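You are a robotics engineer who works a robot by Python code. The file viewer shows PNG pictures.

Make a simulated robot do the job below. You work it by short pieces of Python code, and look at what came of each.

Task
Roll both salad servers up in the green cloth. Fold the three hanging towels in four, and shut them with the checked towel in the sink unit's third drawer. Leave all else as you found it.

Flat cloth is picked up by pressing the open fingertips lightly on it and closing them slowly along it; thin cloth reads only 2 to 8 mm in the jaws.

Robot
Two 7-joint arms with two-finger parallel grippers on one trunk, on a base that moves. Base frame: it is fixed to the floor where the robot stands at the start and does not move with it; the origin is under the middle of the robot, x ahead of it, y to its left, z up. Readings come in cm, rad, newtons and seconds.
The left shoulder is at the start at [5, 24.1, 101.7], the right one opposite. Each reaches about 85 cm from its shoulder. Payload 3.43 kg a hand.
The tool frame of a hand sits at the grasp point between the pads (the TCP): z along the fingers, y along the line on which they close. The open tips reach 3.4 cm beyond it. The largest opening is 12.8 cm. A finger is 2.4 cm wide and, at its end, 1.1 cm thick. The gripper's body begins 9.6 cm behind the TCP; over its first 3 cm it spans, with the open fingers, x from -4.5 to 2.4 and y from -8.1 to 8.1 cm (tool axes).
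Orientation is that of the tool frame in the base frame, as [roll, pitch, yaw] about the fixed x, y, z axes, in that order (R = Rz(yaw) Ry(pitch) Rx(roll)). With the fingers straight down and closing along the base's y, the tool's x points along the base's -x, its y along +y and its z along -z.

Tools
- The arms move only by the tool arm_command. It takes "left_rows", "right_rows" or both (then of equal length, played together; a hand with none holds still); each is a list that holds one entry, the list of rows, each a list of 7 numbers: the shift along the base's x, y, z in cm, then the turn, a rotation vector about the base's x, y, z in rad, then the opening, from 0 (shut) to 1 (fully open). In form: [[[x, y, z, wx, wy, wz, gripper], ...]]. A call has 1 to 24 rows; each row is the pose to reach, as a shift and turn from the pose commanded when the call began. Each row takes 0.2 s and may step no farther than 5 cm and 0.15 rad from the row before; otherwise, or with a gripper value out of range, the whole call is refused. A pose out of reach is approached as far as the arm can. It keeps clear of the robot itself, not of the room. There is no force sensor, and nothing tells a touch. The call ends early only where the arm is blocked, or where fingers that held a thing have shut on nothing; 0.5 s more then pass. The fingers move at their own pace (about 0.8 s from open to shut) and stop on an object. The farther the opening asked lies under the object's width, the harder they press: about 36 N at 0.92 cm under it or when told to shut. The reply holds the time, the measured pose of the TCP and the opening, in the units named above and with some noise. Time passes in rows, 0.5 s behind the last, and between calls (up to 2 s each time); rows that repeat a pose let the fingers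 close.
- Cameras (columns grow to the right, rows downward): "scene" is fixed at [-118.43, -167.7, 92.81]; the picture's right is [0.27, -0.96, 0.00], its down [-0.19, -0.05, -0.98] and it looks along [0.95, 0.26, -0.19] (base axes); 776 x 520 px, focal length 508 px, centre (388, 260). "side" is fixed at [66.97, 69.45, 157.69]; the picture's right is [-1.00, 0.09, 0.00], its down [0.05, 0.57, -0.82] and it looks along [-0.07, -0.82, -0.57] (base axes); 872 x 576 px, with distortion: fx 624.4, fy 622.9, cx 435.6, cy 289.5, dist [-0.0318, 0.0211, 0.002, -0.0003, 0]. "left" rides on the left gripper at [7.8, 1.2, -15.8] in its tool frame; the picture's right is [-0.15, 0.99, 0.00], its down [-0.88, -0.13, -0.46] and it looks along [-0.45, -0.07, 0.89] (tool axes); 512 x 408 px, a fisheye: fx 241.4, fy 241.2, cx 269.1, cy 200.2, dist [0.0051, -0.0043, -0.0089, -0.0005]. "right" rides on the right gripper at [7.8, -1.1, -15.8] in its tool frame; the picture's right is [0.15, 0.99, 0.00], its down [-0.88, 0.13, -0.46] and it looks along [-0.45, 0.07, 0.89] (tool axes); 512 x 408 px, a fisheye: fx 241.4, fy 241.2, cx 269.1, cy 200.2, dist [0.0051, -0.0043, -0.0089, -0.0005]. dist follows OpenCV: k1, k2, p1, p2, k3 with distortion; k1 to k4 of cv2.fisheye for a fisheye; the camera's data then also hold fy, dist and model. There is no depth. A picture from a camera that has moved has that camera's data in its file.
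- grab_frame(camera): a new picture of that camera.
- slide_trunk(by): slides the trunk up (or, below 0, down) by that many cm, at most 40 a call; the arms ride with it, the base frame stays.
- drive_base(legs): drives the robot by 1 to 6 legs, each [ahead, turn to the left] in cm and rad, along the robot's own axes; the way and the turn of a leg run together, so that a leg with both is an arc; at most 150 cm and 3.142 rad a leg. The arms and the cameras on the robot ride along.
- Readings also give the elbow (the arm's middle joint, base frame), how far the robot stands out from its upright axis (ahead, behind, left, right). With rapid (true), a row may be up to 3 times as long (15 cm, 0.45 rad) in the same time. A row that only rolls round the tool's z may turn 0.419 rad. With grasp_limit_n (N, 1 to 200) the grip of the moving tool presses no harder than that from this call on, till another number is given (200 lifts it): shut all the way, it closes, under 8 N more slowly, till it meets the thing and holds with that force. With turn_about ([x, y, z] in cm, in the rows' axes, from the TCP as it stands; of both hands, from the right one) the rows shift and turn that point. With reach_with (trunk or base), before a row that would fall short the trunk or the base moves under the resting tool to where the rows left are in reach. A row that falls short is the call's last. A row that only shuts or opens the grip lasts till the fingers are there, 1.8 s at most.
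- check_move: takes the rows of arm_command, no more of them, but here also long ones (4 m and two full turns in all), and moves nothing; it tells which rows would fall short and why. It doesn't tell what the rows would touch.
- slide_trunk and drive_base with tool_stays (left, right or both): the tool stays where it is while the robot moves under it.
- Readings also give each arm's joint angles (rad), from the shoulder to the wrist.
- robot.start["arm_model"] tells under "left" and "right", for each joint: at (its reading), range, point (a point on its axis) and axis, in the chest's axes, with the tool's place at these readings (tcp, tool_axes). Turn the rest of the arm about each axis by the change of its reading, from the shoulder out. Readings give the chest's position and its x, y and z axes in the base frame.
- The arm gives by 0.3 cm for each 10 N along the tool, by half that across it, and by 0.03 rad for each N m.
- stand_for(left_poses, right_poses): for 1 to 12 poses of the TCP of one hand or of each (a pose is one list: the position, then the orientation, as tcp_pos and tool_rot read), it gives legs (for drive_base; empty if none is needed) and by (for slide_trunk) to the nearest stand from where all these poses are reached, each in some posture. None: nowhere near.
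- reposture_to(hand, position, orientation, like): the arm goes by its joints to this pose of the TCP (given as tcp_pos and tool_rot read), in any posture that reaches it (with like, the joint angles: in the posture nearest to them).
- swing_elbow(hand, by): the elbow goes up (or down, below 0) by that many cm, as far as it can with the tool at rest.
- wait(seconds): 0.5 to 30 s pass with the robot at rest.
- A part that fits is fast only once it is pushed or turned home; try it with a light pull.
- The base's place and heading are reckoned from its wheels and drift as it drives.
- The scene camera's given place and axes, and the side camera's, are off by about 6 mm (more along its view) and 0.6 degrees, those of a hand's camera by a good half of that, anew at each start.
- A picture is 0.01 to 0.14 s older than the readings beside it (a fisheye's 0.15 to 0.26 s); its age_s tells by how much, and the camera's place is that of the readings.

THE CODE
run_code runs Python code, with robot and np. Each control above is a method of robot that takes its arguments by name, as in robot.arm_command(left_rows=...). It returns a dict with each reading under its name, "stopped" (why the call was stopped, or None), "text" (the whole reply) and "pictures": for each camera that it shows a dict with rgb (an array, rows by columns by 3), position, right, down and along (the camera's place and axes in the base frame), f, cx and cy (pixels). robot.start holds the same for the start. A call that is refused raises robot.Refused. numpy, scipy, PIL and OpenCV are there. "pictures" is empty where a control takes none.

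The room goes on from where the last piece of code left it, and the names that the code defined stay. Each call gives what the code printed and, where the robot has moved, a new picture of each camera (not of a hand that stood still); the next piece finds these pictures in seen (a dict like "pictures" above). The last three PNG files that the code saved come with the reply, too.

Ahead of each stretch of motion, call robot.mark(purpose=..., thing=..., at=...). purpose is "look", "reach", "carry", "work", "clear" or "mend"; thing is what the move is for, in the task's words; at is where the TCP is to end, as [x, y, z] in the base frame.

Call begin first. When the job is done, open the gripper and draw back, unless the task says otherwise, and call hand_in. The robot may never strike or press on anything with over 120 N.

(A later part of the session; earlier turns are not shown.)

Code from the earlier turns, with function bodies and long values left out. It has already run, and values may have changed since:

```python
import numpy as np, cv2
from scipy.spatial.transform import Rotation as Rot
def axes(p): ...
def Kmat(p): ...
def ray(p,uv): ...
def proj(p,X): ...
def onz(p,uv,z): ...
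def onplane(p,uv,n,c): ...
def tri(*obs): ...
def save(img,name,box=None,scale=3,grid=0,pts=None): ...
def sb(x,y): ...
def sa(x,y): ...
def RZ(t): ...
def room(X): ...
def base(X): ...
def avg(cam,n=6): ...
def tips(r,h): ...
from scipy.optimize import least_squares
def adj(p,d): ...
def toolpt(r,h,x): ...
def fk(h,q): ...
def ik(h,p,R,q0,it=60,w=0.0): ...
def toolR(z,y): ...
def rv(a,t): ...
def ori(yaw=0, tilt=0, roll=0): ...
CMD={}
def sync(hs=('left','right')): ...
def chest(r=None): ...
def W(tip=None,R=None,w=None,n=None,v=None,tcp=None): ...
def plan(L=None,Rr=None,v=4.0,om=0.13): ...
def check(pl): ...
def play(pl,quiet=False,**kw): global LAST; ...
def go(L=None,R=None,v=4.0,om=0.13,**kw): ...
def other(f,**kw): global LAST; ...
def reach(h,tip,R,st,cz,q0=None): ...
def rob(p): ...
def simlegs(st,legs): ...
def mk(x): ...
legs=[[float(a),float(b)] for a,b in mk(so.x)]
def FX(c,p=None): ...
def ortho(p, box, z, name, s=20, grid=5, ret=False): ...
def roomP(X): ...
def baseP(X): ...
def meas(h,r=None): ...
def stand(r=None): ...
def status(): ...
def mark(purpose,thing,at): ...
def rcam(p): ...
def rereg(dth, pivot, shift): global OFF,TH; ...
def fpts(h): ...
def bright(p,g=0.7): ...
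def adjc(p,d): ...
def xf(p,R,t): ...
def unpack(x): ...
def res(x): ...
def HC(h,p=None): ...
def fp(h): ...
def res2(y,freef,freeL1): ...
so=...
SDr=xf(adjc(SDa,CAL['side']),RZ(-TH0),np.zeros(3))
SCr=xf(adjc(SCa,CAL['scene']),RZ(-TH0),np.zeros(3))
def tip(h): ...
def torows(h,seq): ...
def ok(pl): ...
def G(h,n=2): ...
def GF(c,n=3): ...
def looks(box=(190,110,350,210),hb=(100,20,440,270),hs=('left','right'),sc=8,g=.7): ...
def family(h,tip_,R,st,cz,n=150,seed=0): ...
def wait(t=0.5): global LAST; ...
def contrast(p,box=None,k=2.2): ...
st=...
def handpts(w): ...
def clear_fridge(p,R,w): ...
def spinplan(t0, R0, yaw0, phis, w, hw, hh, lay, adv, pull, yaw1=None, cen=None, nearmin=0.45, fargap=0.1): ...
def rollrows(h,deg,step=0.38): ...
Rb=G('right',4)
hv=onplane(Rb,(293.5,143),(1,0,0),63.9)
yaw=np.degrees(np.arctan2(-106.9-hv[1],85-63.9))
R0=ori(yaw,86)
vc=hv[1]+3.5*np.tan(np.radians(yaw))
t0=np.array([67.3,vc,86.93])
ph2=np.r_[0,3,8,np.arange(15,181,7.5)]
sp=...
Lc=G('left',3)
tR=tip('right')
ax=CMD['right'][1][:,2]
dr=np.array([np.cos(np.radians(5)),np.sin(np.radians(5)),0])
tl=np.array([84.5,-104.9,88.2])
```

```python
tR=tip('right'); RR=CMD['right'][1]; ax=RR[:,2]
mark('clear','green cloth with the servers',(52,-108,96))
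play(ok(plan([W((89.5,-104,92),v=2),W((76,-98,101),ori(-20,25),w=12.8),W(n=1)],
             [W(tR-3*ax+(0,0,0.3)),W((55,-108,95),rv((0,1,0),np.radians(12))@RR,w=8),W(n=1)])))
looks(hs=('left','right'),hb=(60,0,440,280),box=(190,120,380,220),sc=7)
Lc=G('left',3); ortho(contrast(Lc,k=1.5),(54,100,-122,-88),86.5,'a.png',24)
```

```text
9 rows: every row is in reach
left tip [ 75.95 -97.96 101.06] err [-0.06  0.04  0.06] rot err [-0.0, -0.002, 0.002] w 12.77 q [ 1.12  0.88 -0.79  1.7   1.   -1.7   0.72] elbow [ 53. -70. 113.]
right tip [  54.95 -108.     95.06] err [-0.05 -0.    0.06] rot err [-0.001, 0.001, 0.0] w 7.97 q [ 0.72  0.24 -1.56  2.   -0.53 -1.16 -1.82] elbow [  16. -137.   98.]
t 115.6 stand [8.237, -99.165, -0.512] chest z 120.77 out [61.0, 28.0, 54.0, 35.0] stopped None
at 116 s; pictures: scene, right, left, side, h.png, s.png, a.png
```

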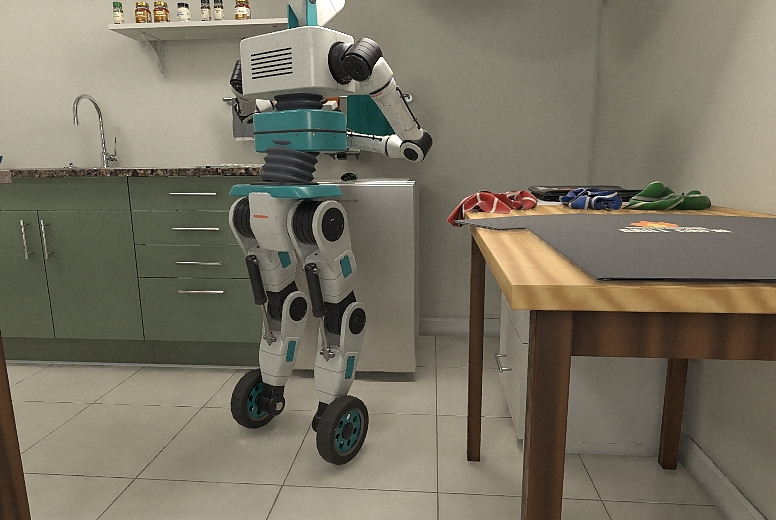

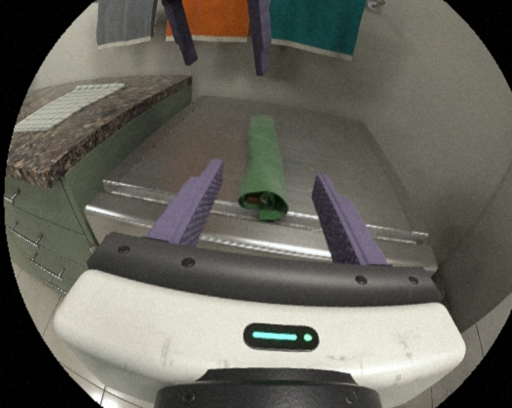

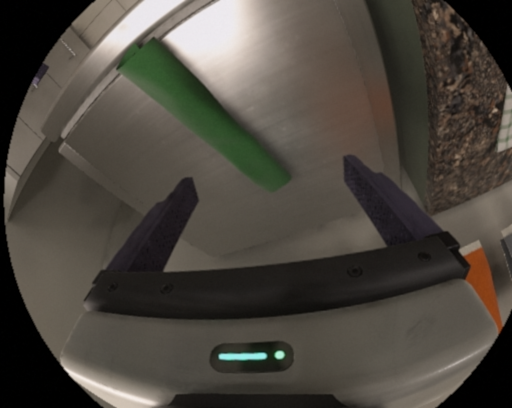

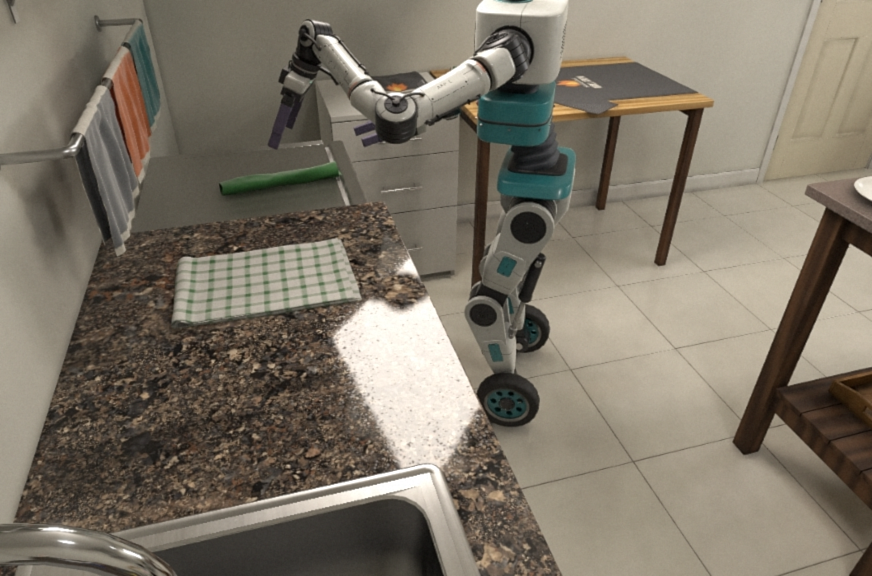

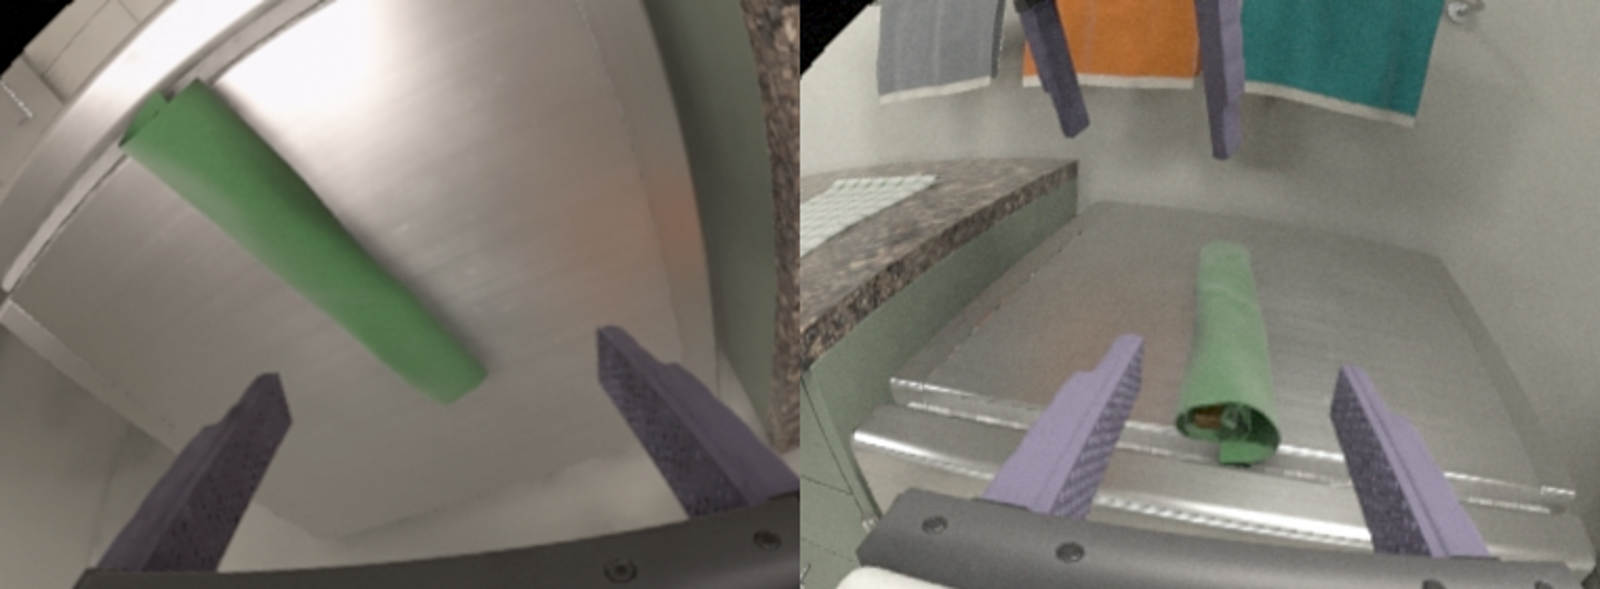

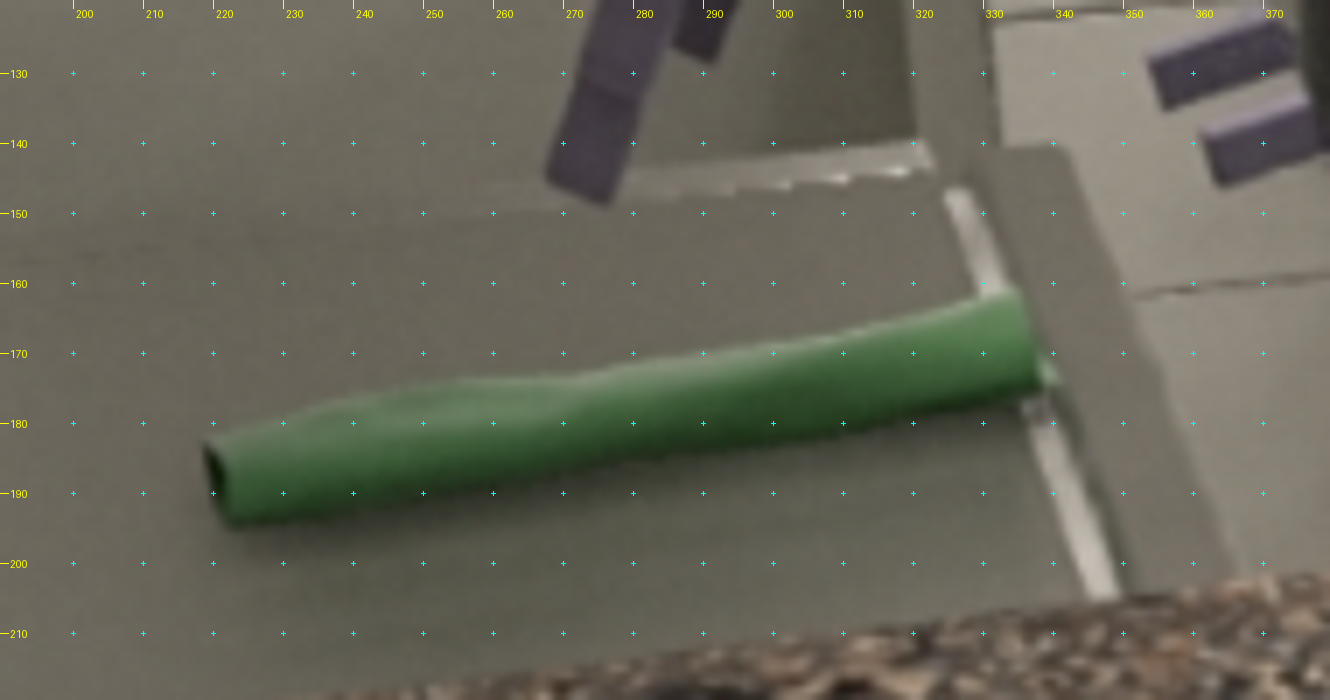

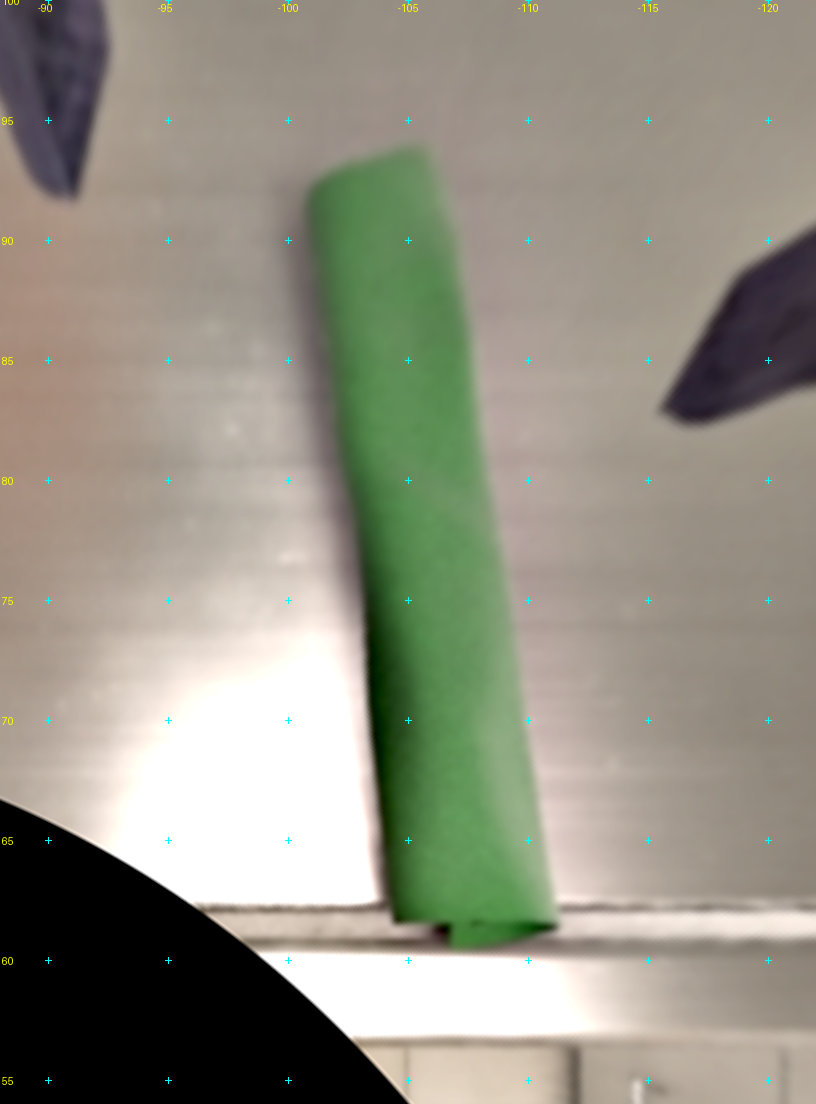

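```python
hd=np.degrees(stand()[2])
mark('reach','checked towel',(83,-49.5,100))
Rg=ori(hd+10,55); Rn=CMD['right'][1]
mid=Rot.from_matrix(ori(hd+20,68)).as_matrix()@rv((0,0,1),-np.pi/2)
pl=plan([W(rob((52,16,103)),ori(hd-20,15)),W(rob((48,14,104)),ori(hd-55,8))],[W(rob((45,-2,103)),mid),W(rob((47,-17,108)),Rg,w=12.8)],om=0.145)
play(ok(pl),quiet=True)
st=stand(); goal=(25.3,-63,np.radians(7))
def mk(x): return [[0,x[0]],[x[1],0],[15*abs(goal[2]-st[2]-x[0]),goal[2]-st[2]-x[0]]]
so=least_squares(lambda x:simlegs(st,mk(x))[-1,:2]-goal[:2],[1.9,20]); legs=[[float(a),float(b)] for a,b in mk(so.x)]; print(legs,simlegs(st,legs)[49::50])
r=other(robot.drive_base,legs=legs)
```

```text
24 rows: right hand would fall short: row 13, 14, 15, 16, 17, 18, 19, 20, 21, 22, 23, 24 (row 13: joint 4 at its end (1 is at the shoulder); short by 1.4 cm and 0.14 rad; the last pose is in reach with the trunk moved by -10.0 cm; with reach_with the robot looks for a place from which the rows are in reach)
Traceback (most recent call last):
  File "code52", line 7, in <module>
    play(ok(pl),quiet=True)
         ~~^^^^
  File "code24", line 12, in ok
    if 'every row is in reach' not in t or 'short' in t: raise RuntimeError('not in reach')
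                                                         ^^^^^^^^^^^^^^^^^^^^^^^^^^^^^^^^^^
RuntimeError: not in reach
at 116 s; pictures: scene, side
```

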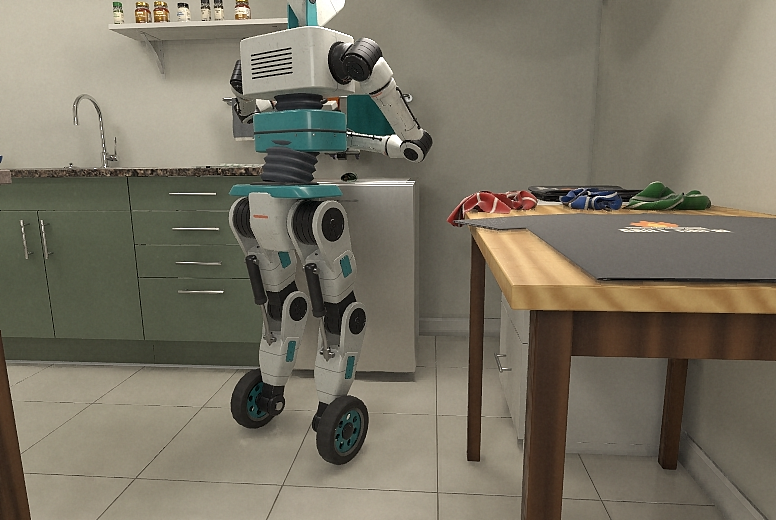

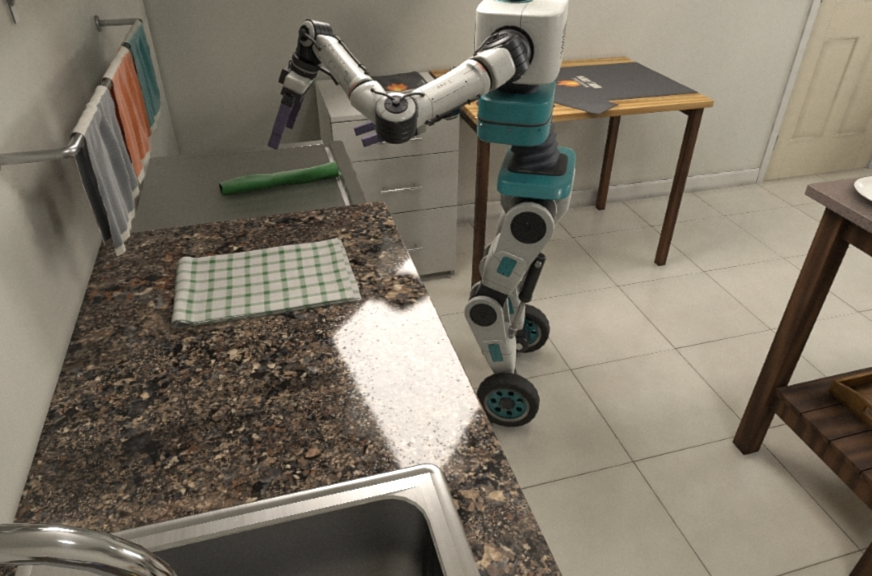

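```python
Rg=ori(hd+8,55); mid=ori(hd+22,68)@rv((0,0,1),-np.pi/2)
pl=plan([W(rob((54,18,103)),ori(hd-20,15)),W(rob((52,14,104)),ori(hd-55,8))],[W(rob((54,-2,101)),mid),W(rob((55,-17,105)),Rg,w=12.8)],om=0.145)
play(ok(pl),quiet=True)
st=stand(); goal=(25.3,-63,np.radians(7))
def mk(x): return [[0,x[0]],[x[1],0],[15*abs(goal[2]-st[2]-x[0]),goal[2]-st[2]-x[0]]]
so=least_squares(lambda x:simlegs(st,mk(x))[-1,:2]-goal[:2],[1.9,20]); legs=[[float(a),float(b)] for a,b in mk(so.x)]; print(legs,simlegs(st,legs)[49::50])
r=other(robot.drive_base,legs=legs)
```

```text
24 rows: every row is in reach
[[0.0, 1.9116187578035702], [24.177086898368753, 0.0], [19.1678948658633, -1.27785965772422]] [[  8.24 -99.16   1.4 ]
 [ 12.35 -75.34   1.4 ]
 [ 25.3  -63.     0.12]]
left tip [ 73.53 -41.9  104.02] err [0. 0. 0.] rot err [0.0, 0.0, 0.0] w 12.77 q [ 1.5   0.55 -1.15  1.54  1.5  -1.81  0.  ] elbow [ 51. -20. 120.]
right tip [ 80.81 -72.14 104.97] err [0. 0. 0.] rot err [0.0, 0.0, 0.0] w 12.77 q [ 0.42 -0.13 -0.09  2.31 -0.05 -1.78 -0.07] elbow [ 46. -80.  94.]
t 130.4 stand [24.181, -62.888, 0.14] chest z 120.79 out [59.0, 28.0, 46.0, 30.0] stopped None
at 130 s; pictures: scene, right, left, side
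```

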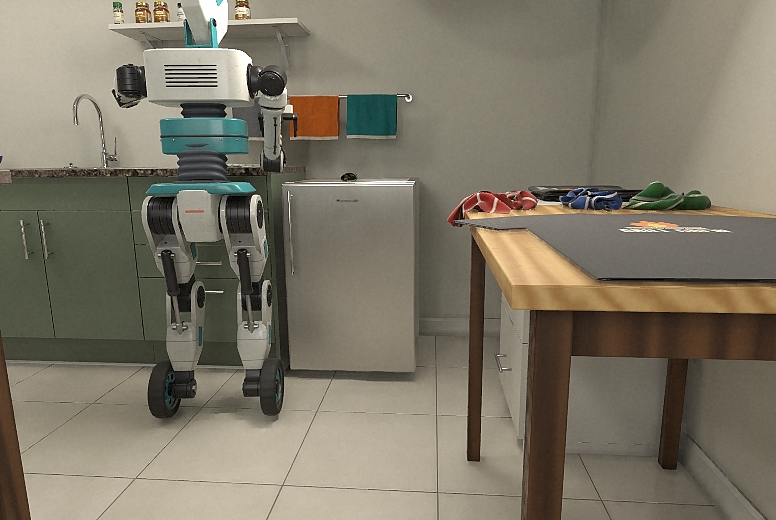

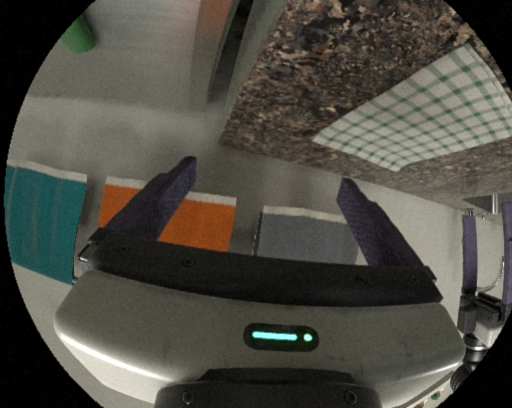

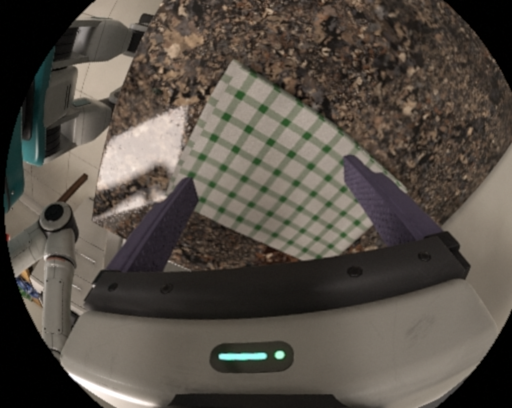

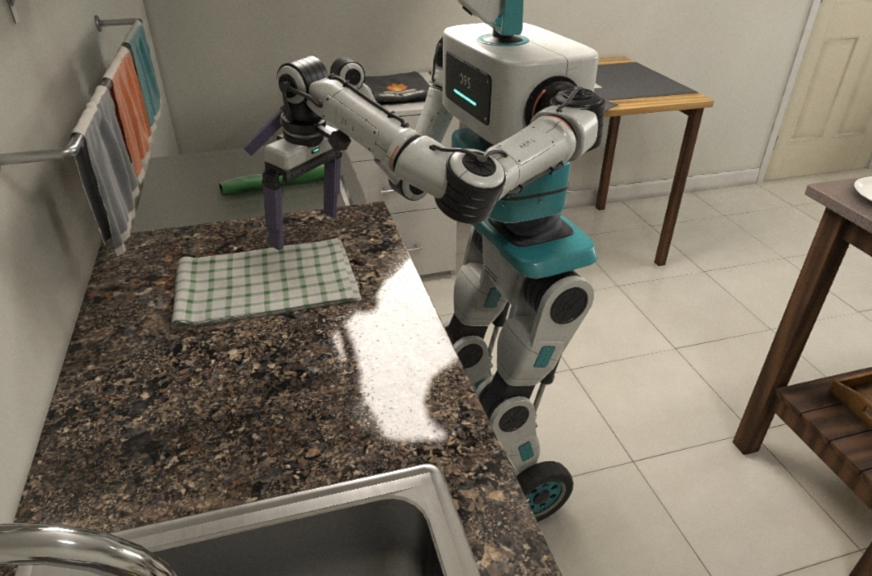

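```python
def gray(p,box,z,s):
    img,U,V=ortho(p,box,z,None,s,ret=True); g=cv2.cvtColor(img,cv2.COLOR_RGB2GRAY).astype('f4'); m=(g>0)
    g=np.log(g+8); g=cv2.GaussianBlur(g,(0,0),0.35*s)-cv2.GaussianBlur(g,(0,0),2.0*s); return g,U,V
def register(p,ref=None,z=90.0,box=(54,116,-78,2),s=5,show=True,thr=0.62):
    ref=ref or SDr; a,U,V=gray(p,box,z,s); b,_,_=gray(ref,box,z,s); P=[];Q=[]; n=4*s; m=5*s
    for i in range(n,a.shape[0]-n,2*s):
        for j in range(n,a.shape[1]-n,2*s):
            t=a[i-n:i+n,j-n:j+n]
            if t.std()<0.03: continue
            i0=max(0,i-n-m); j0=max(0,j-n-m); r=cv2.matchTemplate(b[i0:i+n+m,j0:j+n+m],t,cv2.TM_CCOEFF_NORMED); _,mx,_,(x,y)=cv2.minMaxLoc(r)
            if mx>thr and 0<x<r.shape[1]-1 and 0<y<r.shape[0]-1:
                dx=.5*(r[y,x-1]-r[y,x+1])/(r[y,x-1]-2*mx+r[y,x+1]); dy=.5*(r[y-1,x]-r[y+1,x])/(r[y-1,x]-2*mx+r[y+1,x])
                P.append((U[i,j],V[i,j])); Q.append((U[i,j]-(i0+y+dy+n-i)/s,V[i,j]-(j0+x+dx+n-j)/s))
    P=np.array(P,'f4');Q=np.array(Q,'f4')
    if len(P)<6: print('few',len(P)); return None
    M,inl=cv2.estimateAffinePartial2D(P,Q,ransacReprojThreshold=0.3); inl=inl.ravel()>0; c=np.array(p['position'][:2]); c=P[inl].mean(0)
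    th=np.arctan2(M[1,0],M[0,0]); sc=np.hypot(M[0,0],M[1,0]); sh=M[:,:2]@c+M[:,2]-c
    print('n',len(P),inl.sum(),'centre',c,'shift',sh,'rot',round(th,4),'scale',round(sc,4),'dz',round((1-sc)*(p['position'][2]-z),2)); return th,c,sh
Ld=G('left',3); Rd=G('right',3); Sd=GF('side',4)
a=register(Ld); b=register(Rd)
ortho(Ld,(50,118,-80,4),90,'a.png',14); ortho(SDr,(50,118,-80,4),90,'b.png',14)
```

```text
n 453 280 centre [ 90.08 -33.6 ] shift [ 1.26 -2.53] rot -0.0147 scale 0.9848 dz 0.48
n 294 108 centre [ 98.06 -61.63] shift [-0.27 -3.88] rot -0.0141 scale 0.9636 dz 0.72
at 130 s; pictures: a.png, b.png
```

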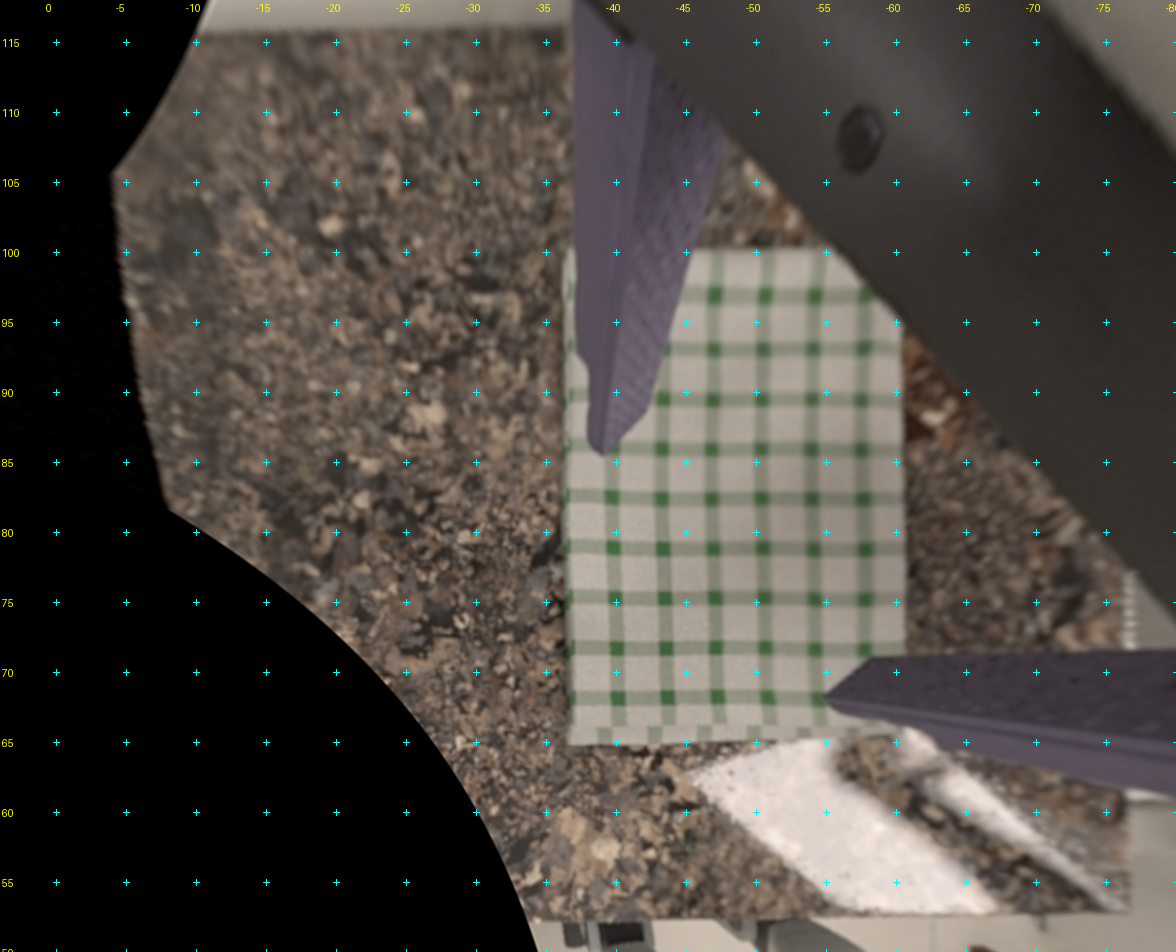

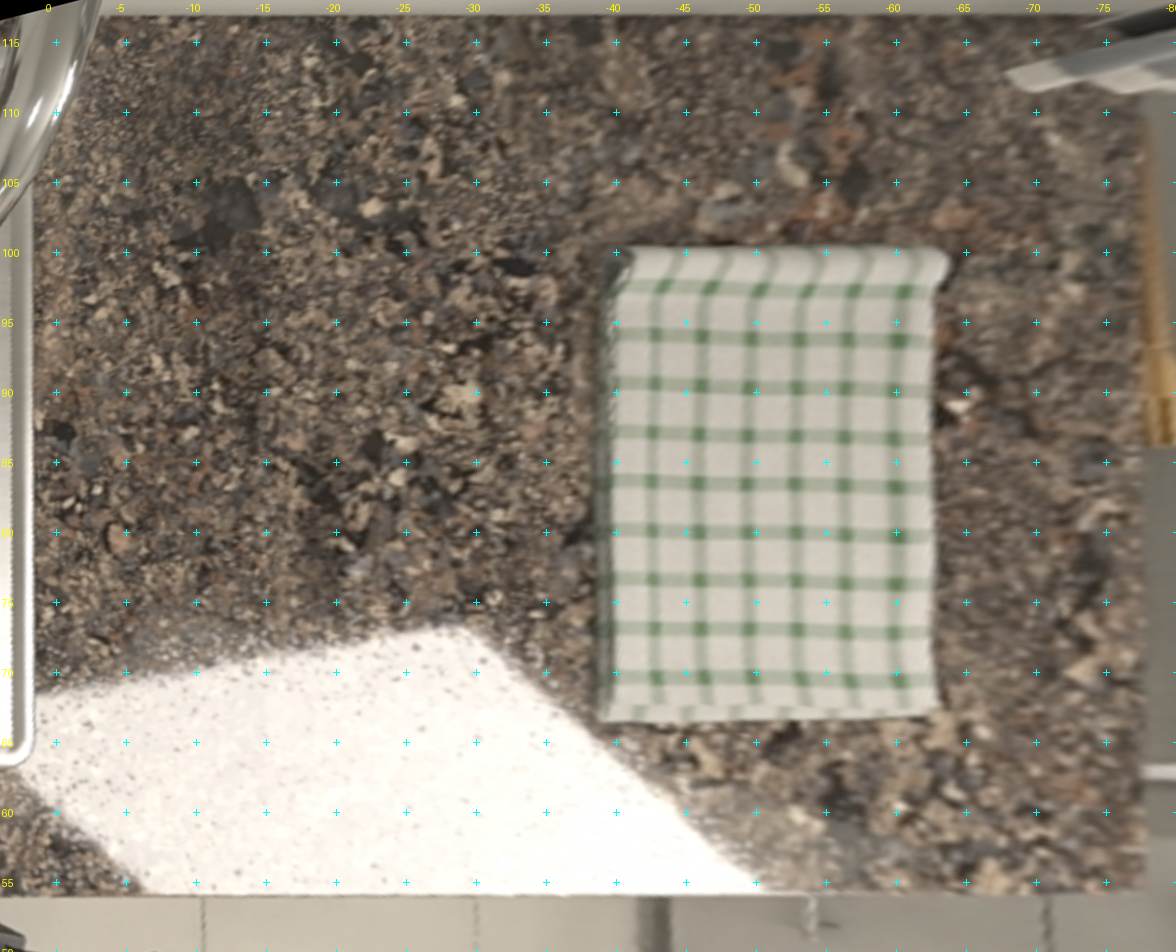

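```python
for z in(90.3,90.5):
    print(z); a=register(Ld,z=z); b=register(Rd,z=z)
a=register(Ld,z=90.45)
rereg(*a); status()
Ld=G('left',3); Rd=G('right',3)
a=register(Ld,z=90.45); b=register(Rd,z=90.45)
ortho(Ld,(50,105,-80,-25),91.2,'a.png',20); save(bright(Rd,.8),'b.png',(0,130,400,300),4,10)
save(bright(Ld,.8),'c.png',(160,40,420,280),5,10)
```

```text
90.3
n 433 266 centre [ 90.39 -34.49] shift [ 1.4  -2.08] rot -0.0153 scale 0.9879 dz 0.38
n 470 257 centre [ 96.3  -37.53] shift [ 0.54 -3.85] rot -0.0139 scale 0.9691 dz 0.6
90.5
n 426 275 centre [ 89.91 -33.23] shift [ 1.52 -1.88] rot -0.0147 scale 0.9948 dz 0.16
n 479 244 centre [ 95.85 -37.07] shift [ 0.87 -3.15] rot -0.014 scale 0.9766 dz 0.45
n 427 263 centre [ 90.62 -34.16] shift [ 1.48 -1.89] rot -0.0157 scale 0.9906 dz 0.29
left tip [ 74.89 -43.52 104.02] err [-0.  0.  0.] rot err [-0.0, -0.0, -0.0] w 12.77 q [ 1.5   0.55 -1.15  1.54  1.5  -1.81  0.  ] elbow [ 52. -21. 120.]
right tip [ 81.69 -73.87 104.97] err [-0.  0.  0.] rot err [-0.0, -0.0, -0.0] w 12.77 q [ 0.42 -0.13 -0.09  2.31 -0.05 -1.78 -0.07] elbow [ 47. -81.  94.]
t 130.4 stand [25.22, -63.731, 0.125] chest z 120.79 out [59.0, 28.0, 46.0, 30.0] stopped None
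n 439 246 centre [ 92.99 -34.37] shift [-0.01  0.01] rot -0.0003 scale 0.9892 dz 0.34
n 530 255 centre [ 97.83 -38.62] shift [-0.66 -1.38] rot 0.002 scale 0.9743 dz 0.5
at 130 s; pictures: a.png, b.png, c.png
```

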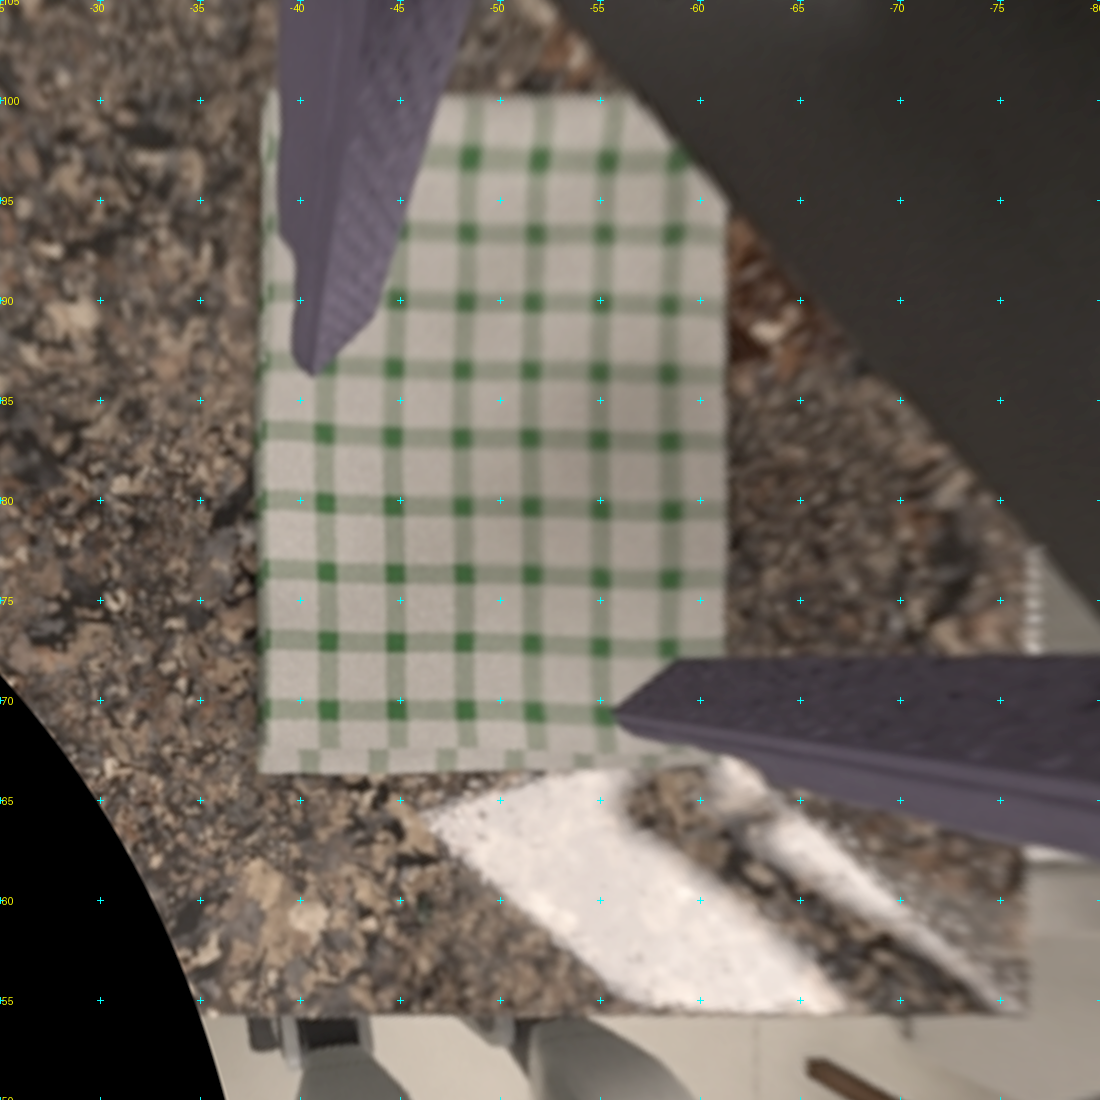

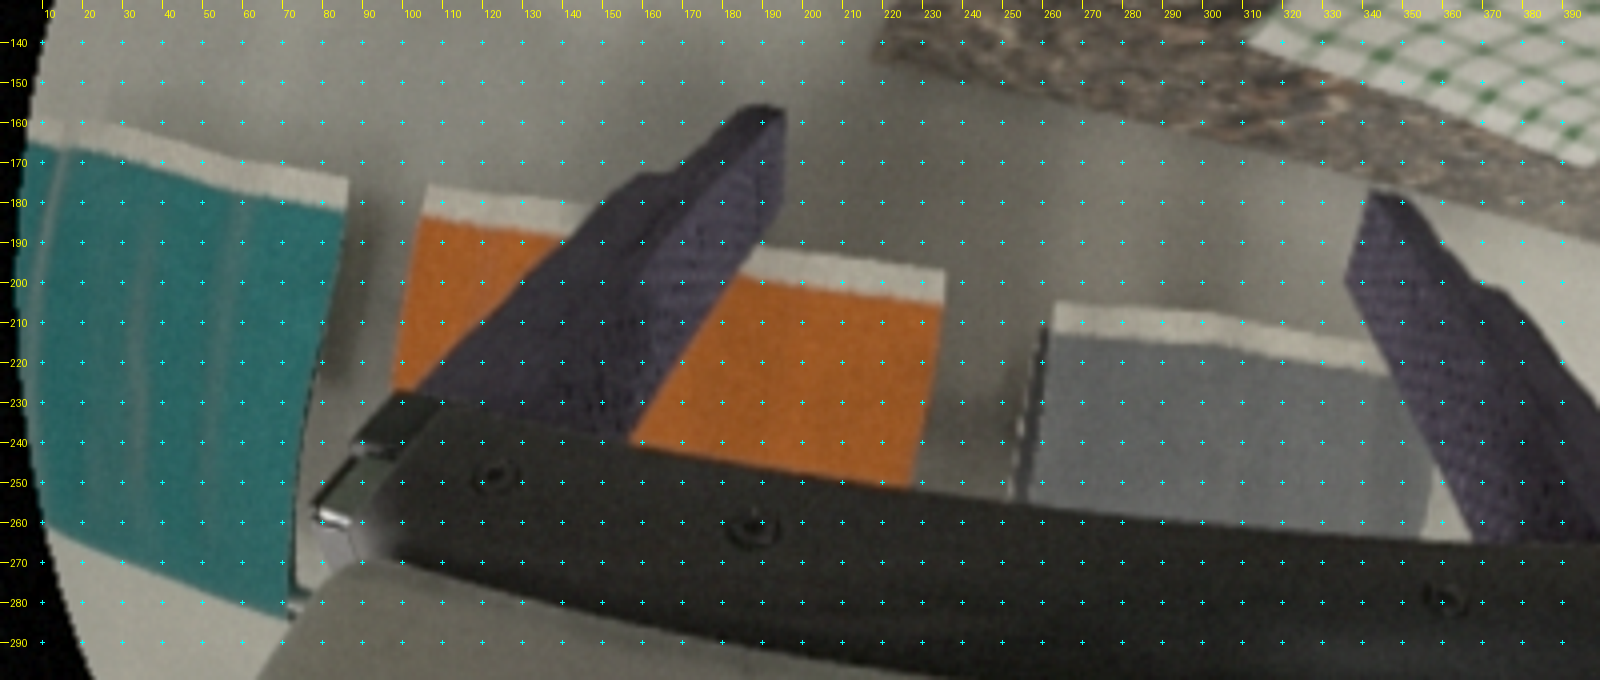

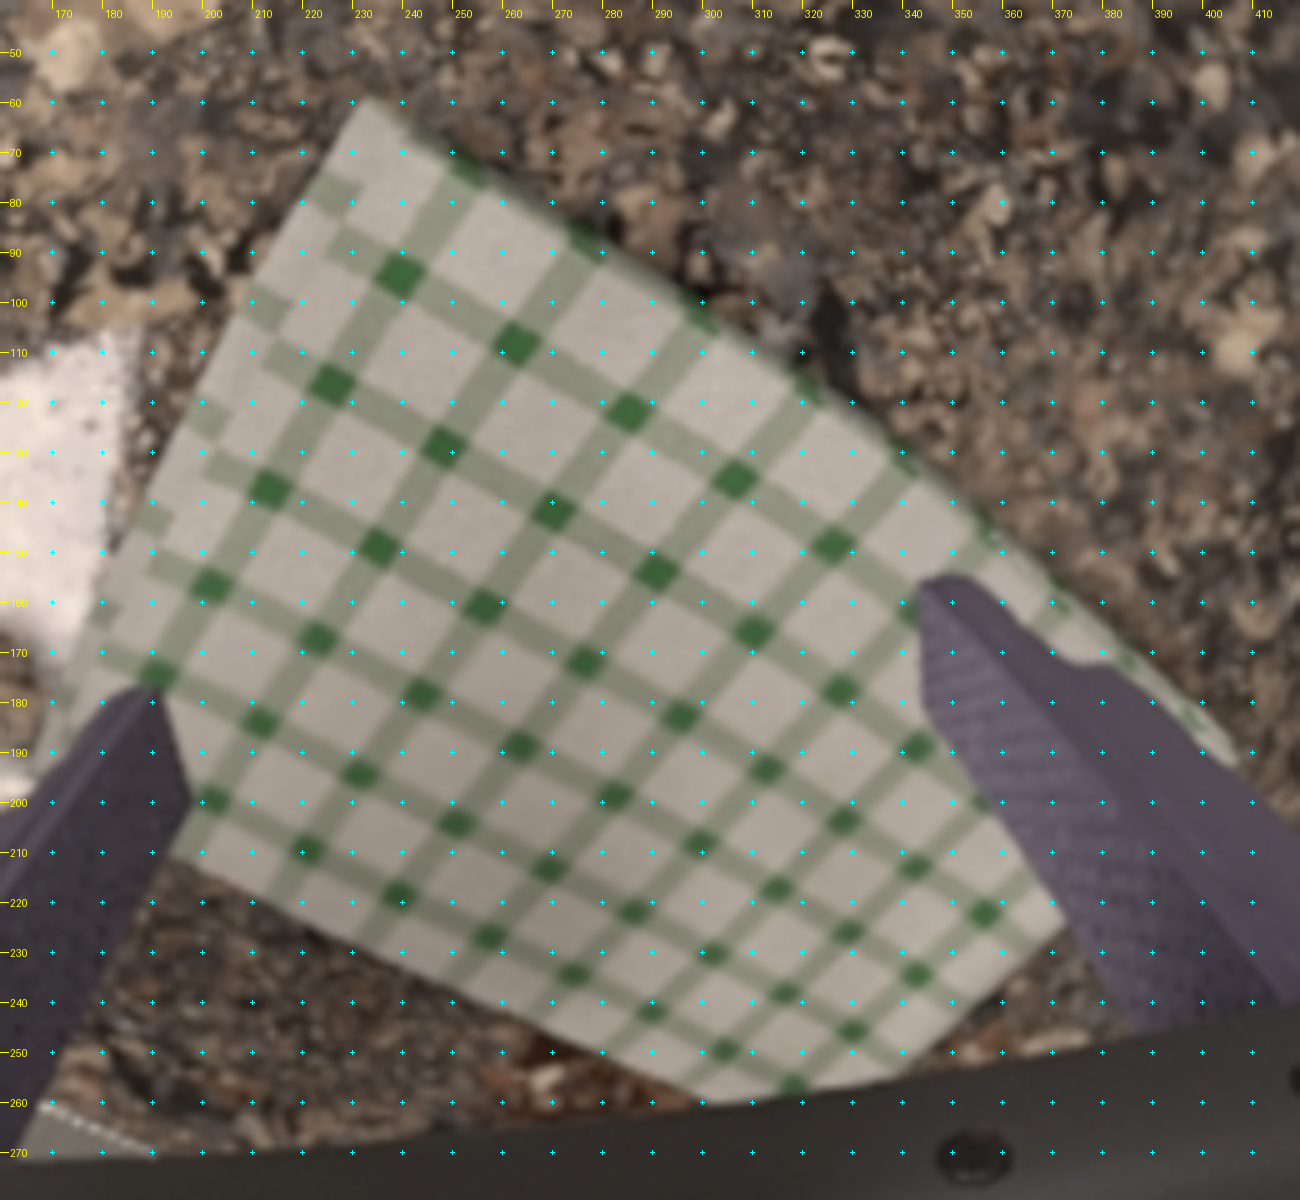

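```python
for z in(90.4,90.8,91.2):
    print(z); register(Rd,ref=Ld,z=z,box=(100,116,-38,-8)); register(Rd,ref=Ld,z=z,box=(70,100,-38,-10)); register(Ld,z=z,box=(60,112,-38,-4)); register(Rd,z=z,box=(70,112,-38,-4))
print(tri((Ld,(232,59)),(SDr,(361,298.5))), onplane(SCr,(150,167),(1,0,0),54.3),onplane(SCr,(250,166.6),(1,0,0),54.3),onplane(SCr,(250,173),(1,0,0),54.3))
```

```text
90.4
n 34 32 centre [109.   -22.94] shift [-0.86 -1.81] rot 0.0089 scale 0.9778 dz 0.43
n 77 69 centre [ 88.96 -23.01] shift [-0.58 -1.85] rot -0.0023 scale 0.9784 dz 0.42
n 145 144 centre [ 94.07 -24.07] shift [-0.03 -0.17] rot -0.0005 scale 0.9877 dz 0.38
n 135 132 centre [ 95.17 -20.77] shift [-0.71 -2.06] rot 0.0009 scale 0.9712 dz 0.56
90.8
n 32 29 centre [109.1  -24.28] shift [-0.41 -0.75] rot -0.0006 scale 0.9818 dz 0.35
n 86 77 centre [ 88.99 -23.61] shift [-0.28 -0.81] rot -0.0043 scale 0.9874 dz 0.24
n 132 132 centre [ 93.03 -24.3 ] shift [0.2  0.45] rot -0.0001 scale 0.9946 dz 0.17
n 137 132 centre [ 94.23 -22.17] shift [-0.11 -0.37] rot 0.0006 scale 0.9852 dz 0.28
91.2
n 20 19 centre [107.89 -25.37] shift [0.05 0.3 ] rot 0.0163 scale 0.9921 dz 0.15
n 70 61 centre [ 87.64 -24.89] shift [0.02 0.23] rot -0.0044 scale 0.9949 dz 0.09
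n 131 131 centre [ 92.93 -24.38] shift [0.43 1.06] rot -0.0003 scale 1.0012 dz -0.04
n 121 120 centre [ 93.9 -23. ] shift [0.47 1.31] rot 0.0004 scale 1.0009 dz -0.02
(array([ 66.46, -38.05,  90.67]), [0.18, 0.18]) [ 54.3  -26.55  91.37] [ 54.3  -68.69  91.2 ] [ 54.3  -68.53  88.66]
at 130 s; pictures: none, as the robot has not moved
```

```python
ZC=91.15
rereg(*register(Ld,z=ZC,box=(60,112,-76,-4))); Ld=G('left',2); Rd=G('right',2)
print(onz(Ld,[(232,59),(406,193),(303,260)],91.8),onz(Ld,(100,200),ZC))
mark('reach','checked towel',(83.4,-48.8,95))
other(robot.swing_elbow,hand='right',by=18)
play(ok(plan([W((83,-48.6,95),ori(-45,0)),W((83.4,-48.8,92.6),v=1.3),W((83.4,-48.8,91.55),v=0.4)])))
```

```text
n 380 199 centre [ 90.72 -34.39] shift [0.39 0.97] rot -0.0001 scale 1.0014 dz -0.04
[[ 66.77 -36.96  91.8 ]
 [100.32 -37.77  91.8 ]
 [ 94.84 -59.67  91.8 ]] [ 55.98 -68.46  91.15]
left tip [ 75.32 -42.56 104.  ] err [0. 0. 0.] rot err [0.0, 0.0, 0.0] w 12.77 q [ 1.5   0.55 -1.15  1.54  1.5  -1.81  0.  ] elbow [ 53. -20. 120.]
right tip [ 82.11 -72.92 105.01] err [0. 0. 0.] rot err [0.0, 0.0, 0.0] w 12.77 q [ 1.08  0.9  -1.04  2.31  0.56 -1.44  1.1 ] elbow [  55. -107.  112.]
t 132.6 stand [25.619, -62.76, 0.125] chest z 120.68 out [59.0, 28.0, 46.0, 54.0] stopped None
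9 rows: every row is in reach
left tip [ 83.44 -48.83  91.56] err [ 0.04 -0.02  0.01] rot err [-0.004, -0.002, -0.002] w 12.77 q [ 1.42  0.1  -1.31  0.87  1.3  -1.65 -0.18] elbow [ 58. -33. 117.]
right tip [ 82.11 -72.91 105.  ] err [ 0.01 -0.   -0.01] rot err [-0.001, 0.002, 0.004] w 12.77 q [ 1.08  0.9  -1.03  2.31  0.56 -1.44  1.1 ] elbow [  55. -107.  112.]
t 134.8 stand [25.619, -62.76, 0.125] chest z 120.69 out [66.0, 28.0, 32.0, 54.0] stopped None
at 135 s; pictures: scene, left, side
```

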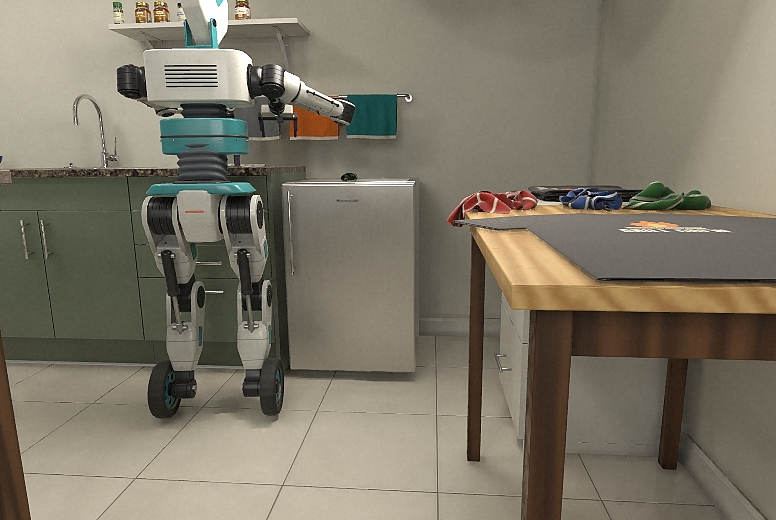

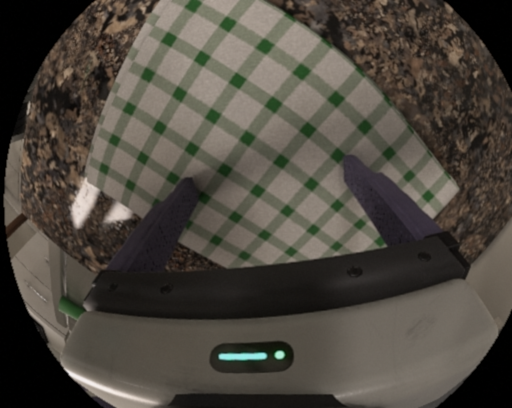

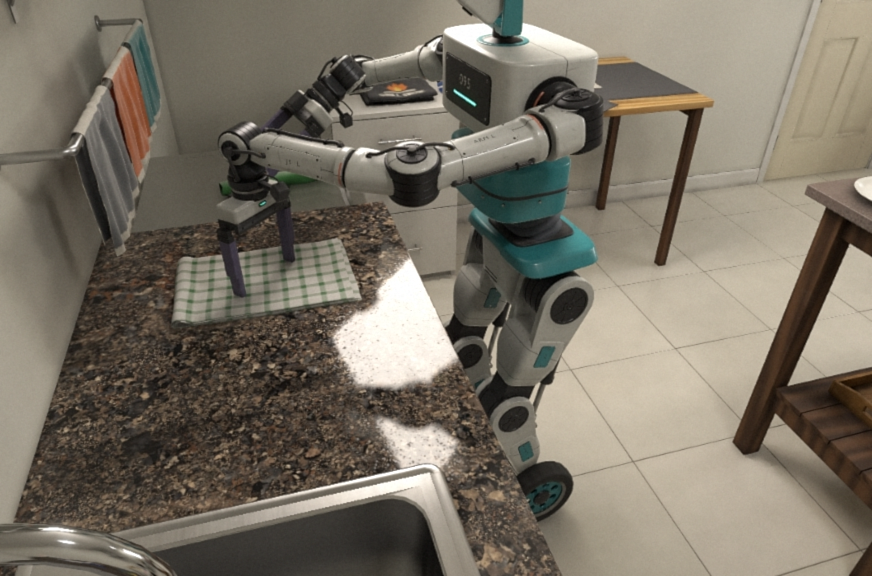

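```python
go([W((83.4,-48.8,91.2),n=1)])
```

```text
left tip [ 83.44 -48.84  91.4 ] err [ 0.03 -0.02  0.2 ] rot err [-0.004, -0.002, -0.002] w 12.77 q [ 1.42  0.1  -1.31  0.86  1.3  -1.65 -0.18] elbow [ 58. -33. 116.]
right tip [ 82.09 -72.92 105.02] err [-0.01 -0.01  0.01] rot err [-0.001, 0.002, 0.004] w 12.77 q [ 1.08  0.9  -1.03  2.31  0.56 -1.44  1.1 ] elbow [  55. -107.  112.]
t 135.2 stand [25.619, -62.76, 0.125] chest z 120.69 out [66.0, 28.0, 32.0, 54.0] stopped None
at 135 s; pictures: scene, side
```

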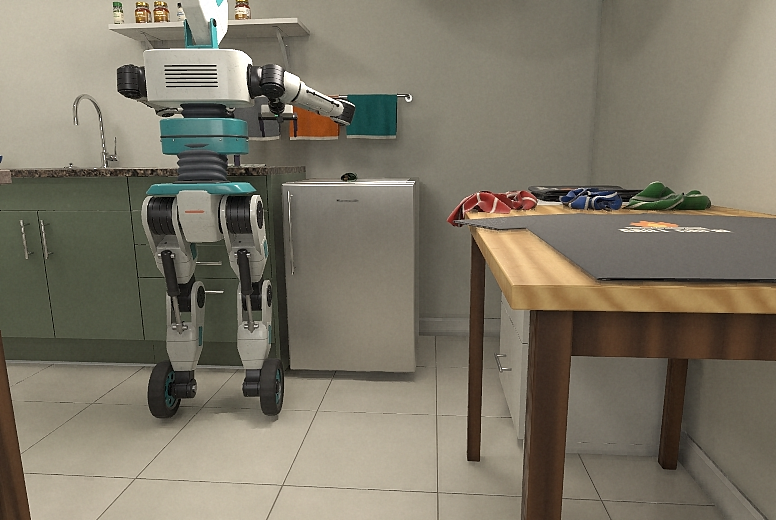

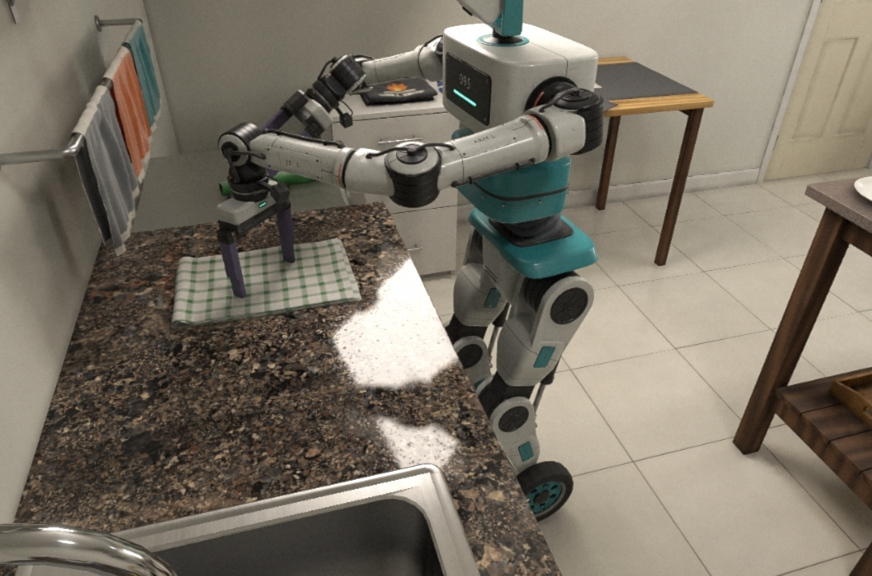

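```python
ZC=91.0
mark('carry','checked towel',(62.4,-17,94.7))
def line(a,b,f): return np.array(a,float)*(1-f)+np.array(b,float)*f
A_=(83.4,-48.8,91.22);B_=(62.5,-17,91.22)
check(plan([W(line(A_,B_,.3),ori(-80,0)),W(line(A_,B_,.78),ori(-135,0)),W(B_)]))
go([W(line(A_,B_,.3),ori(-80,0),v=1.6)])
looks(hs=('left',),hb=(0,0,512,290),box=(140,200,440,400),sc=4.5)
```

```text
16 rows: every row is in reach
left tip [ 77.18 -39.36  91.39] err [ 0.05 -0.08  0.17] rot err [-0.007, 0.0, -0.002] w 12.77 q [ 1.37  0.51 -1.32  1.36  1.37 -1.67 -0.7 ] elbow [ 53. -21. 116.]
right tip [ 82.08 -72.92 105.02] err [-0.02 -0.01  0.01] rot err [-0.001, 0.002, 0.004] w 12.77 q [ 1.08  0.9  -1.03  2.31  0.56 -1.44  1.1 ] elbow [  55. -107.  112.]
t 137.2 stand [25.619, -62.76, 0.125] chest z 120.71 out [62.0, 28.0, 44.0, 54.0] stopped None
at 137 s; pictures: scene, left, side, h.png, s.png
```

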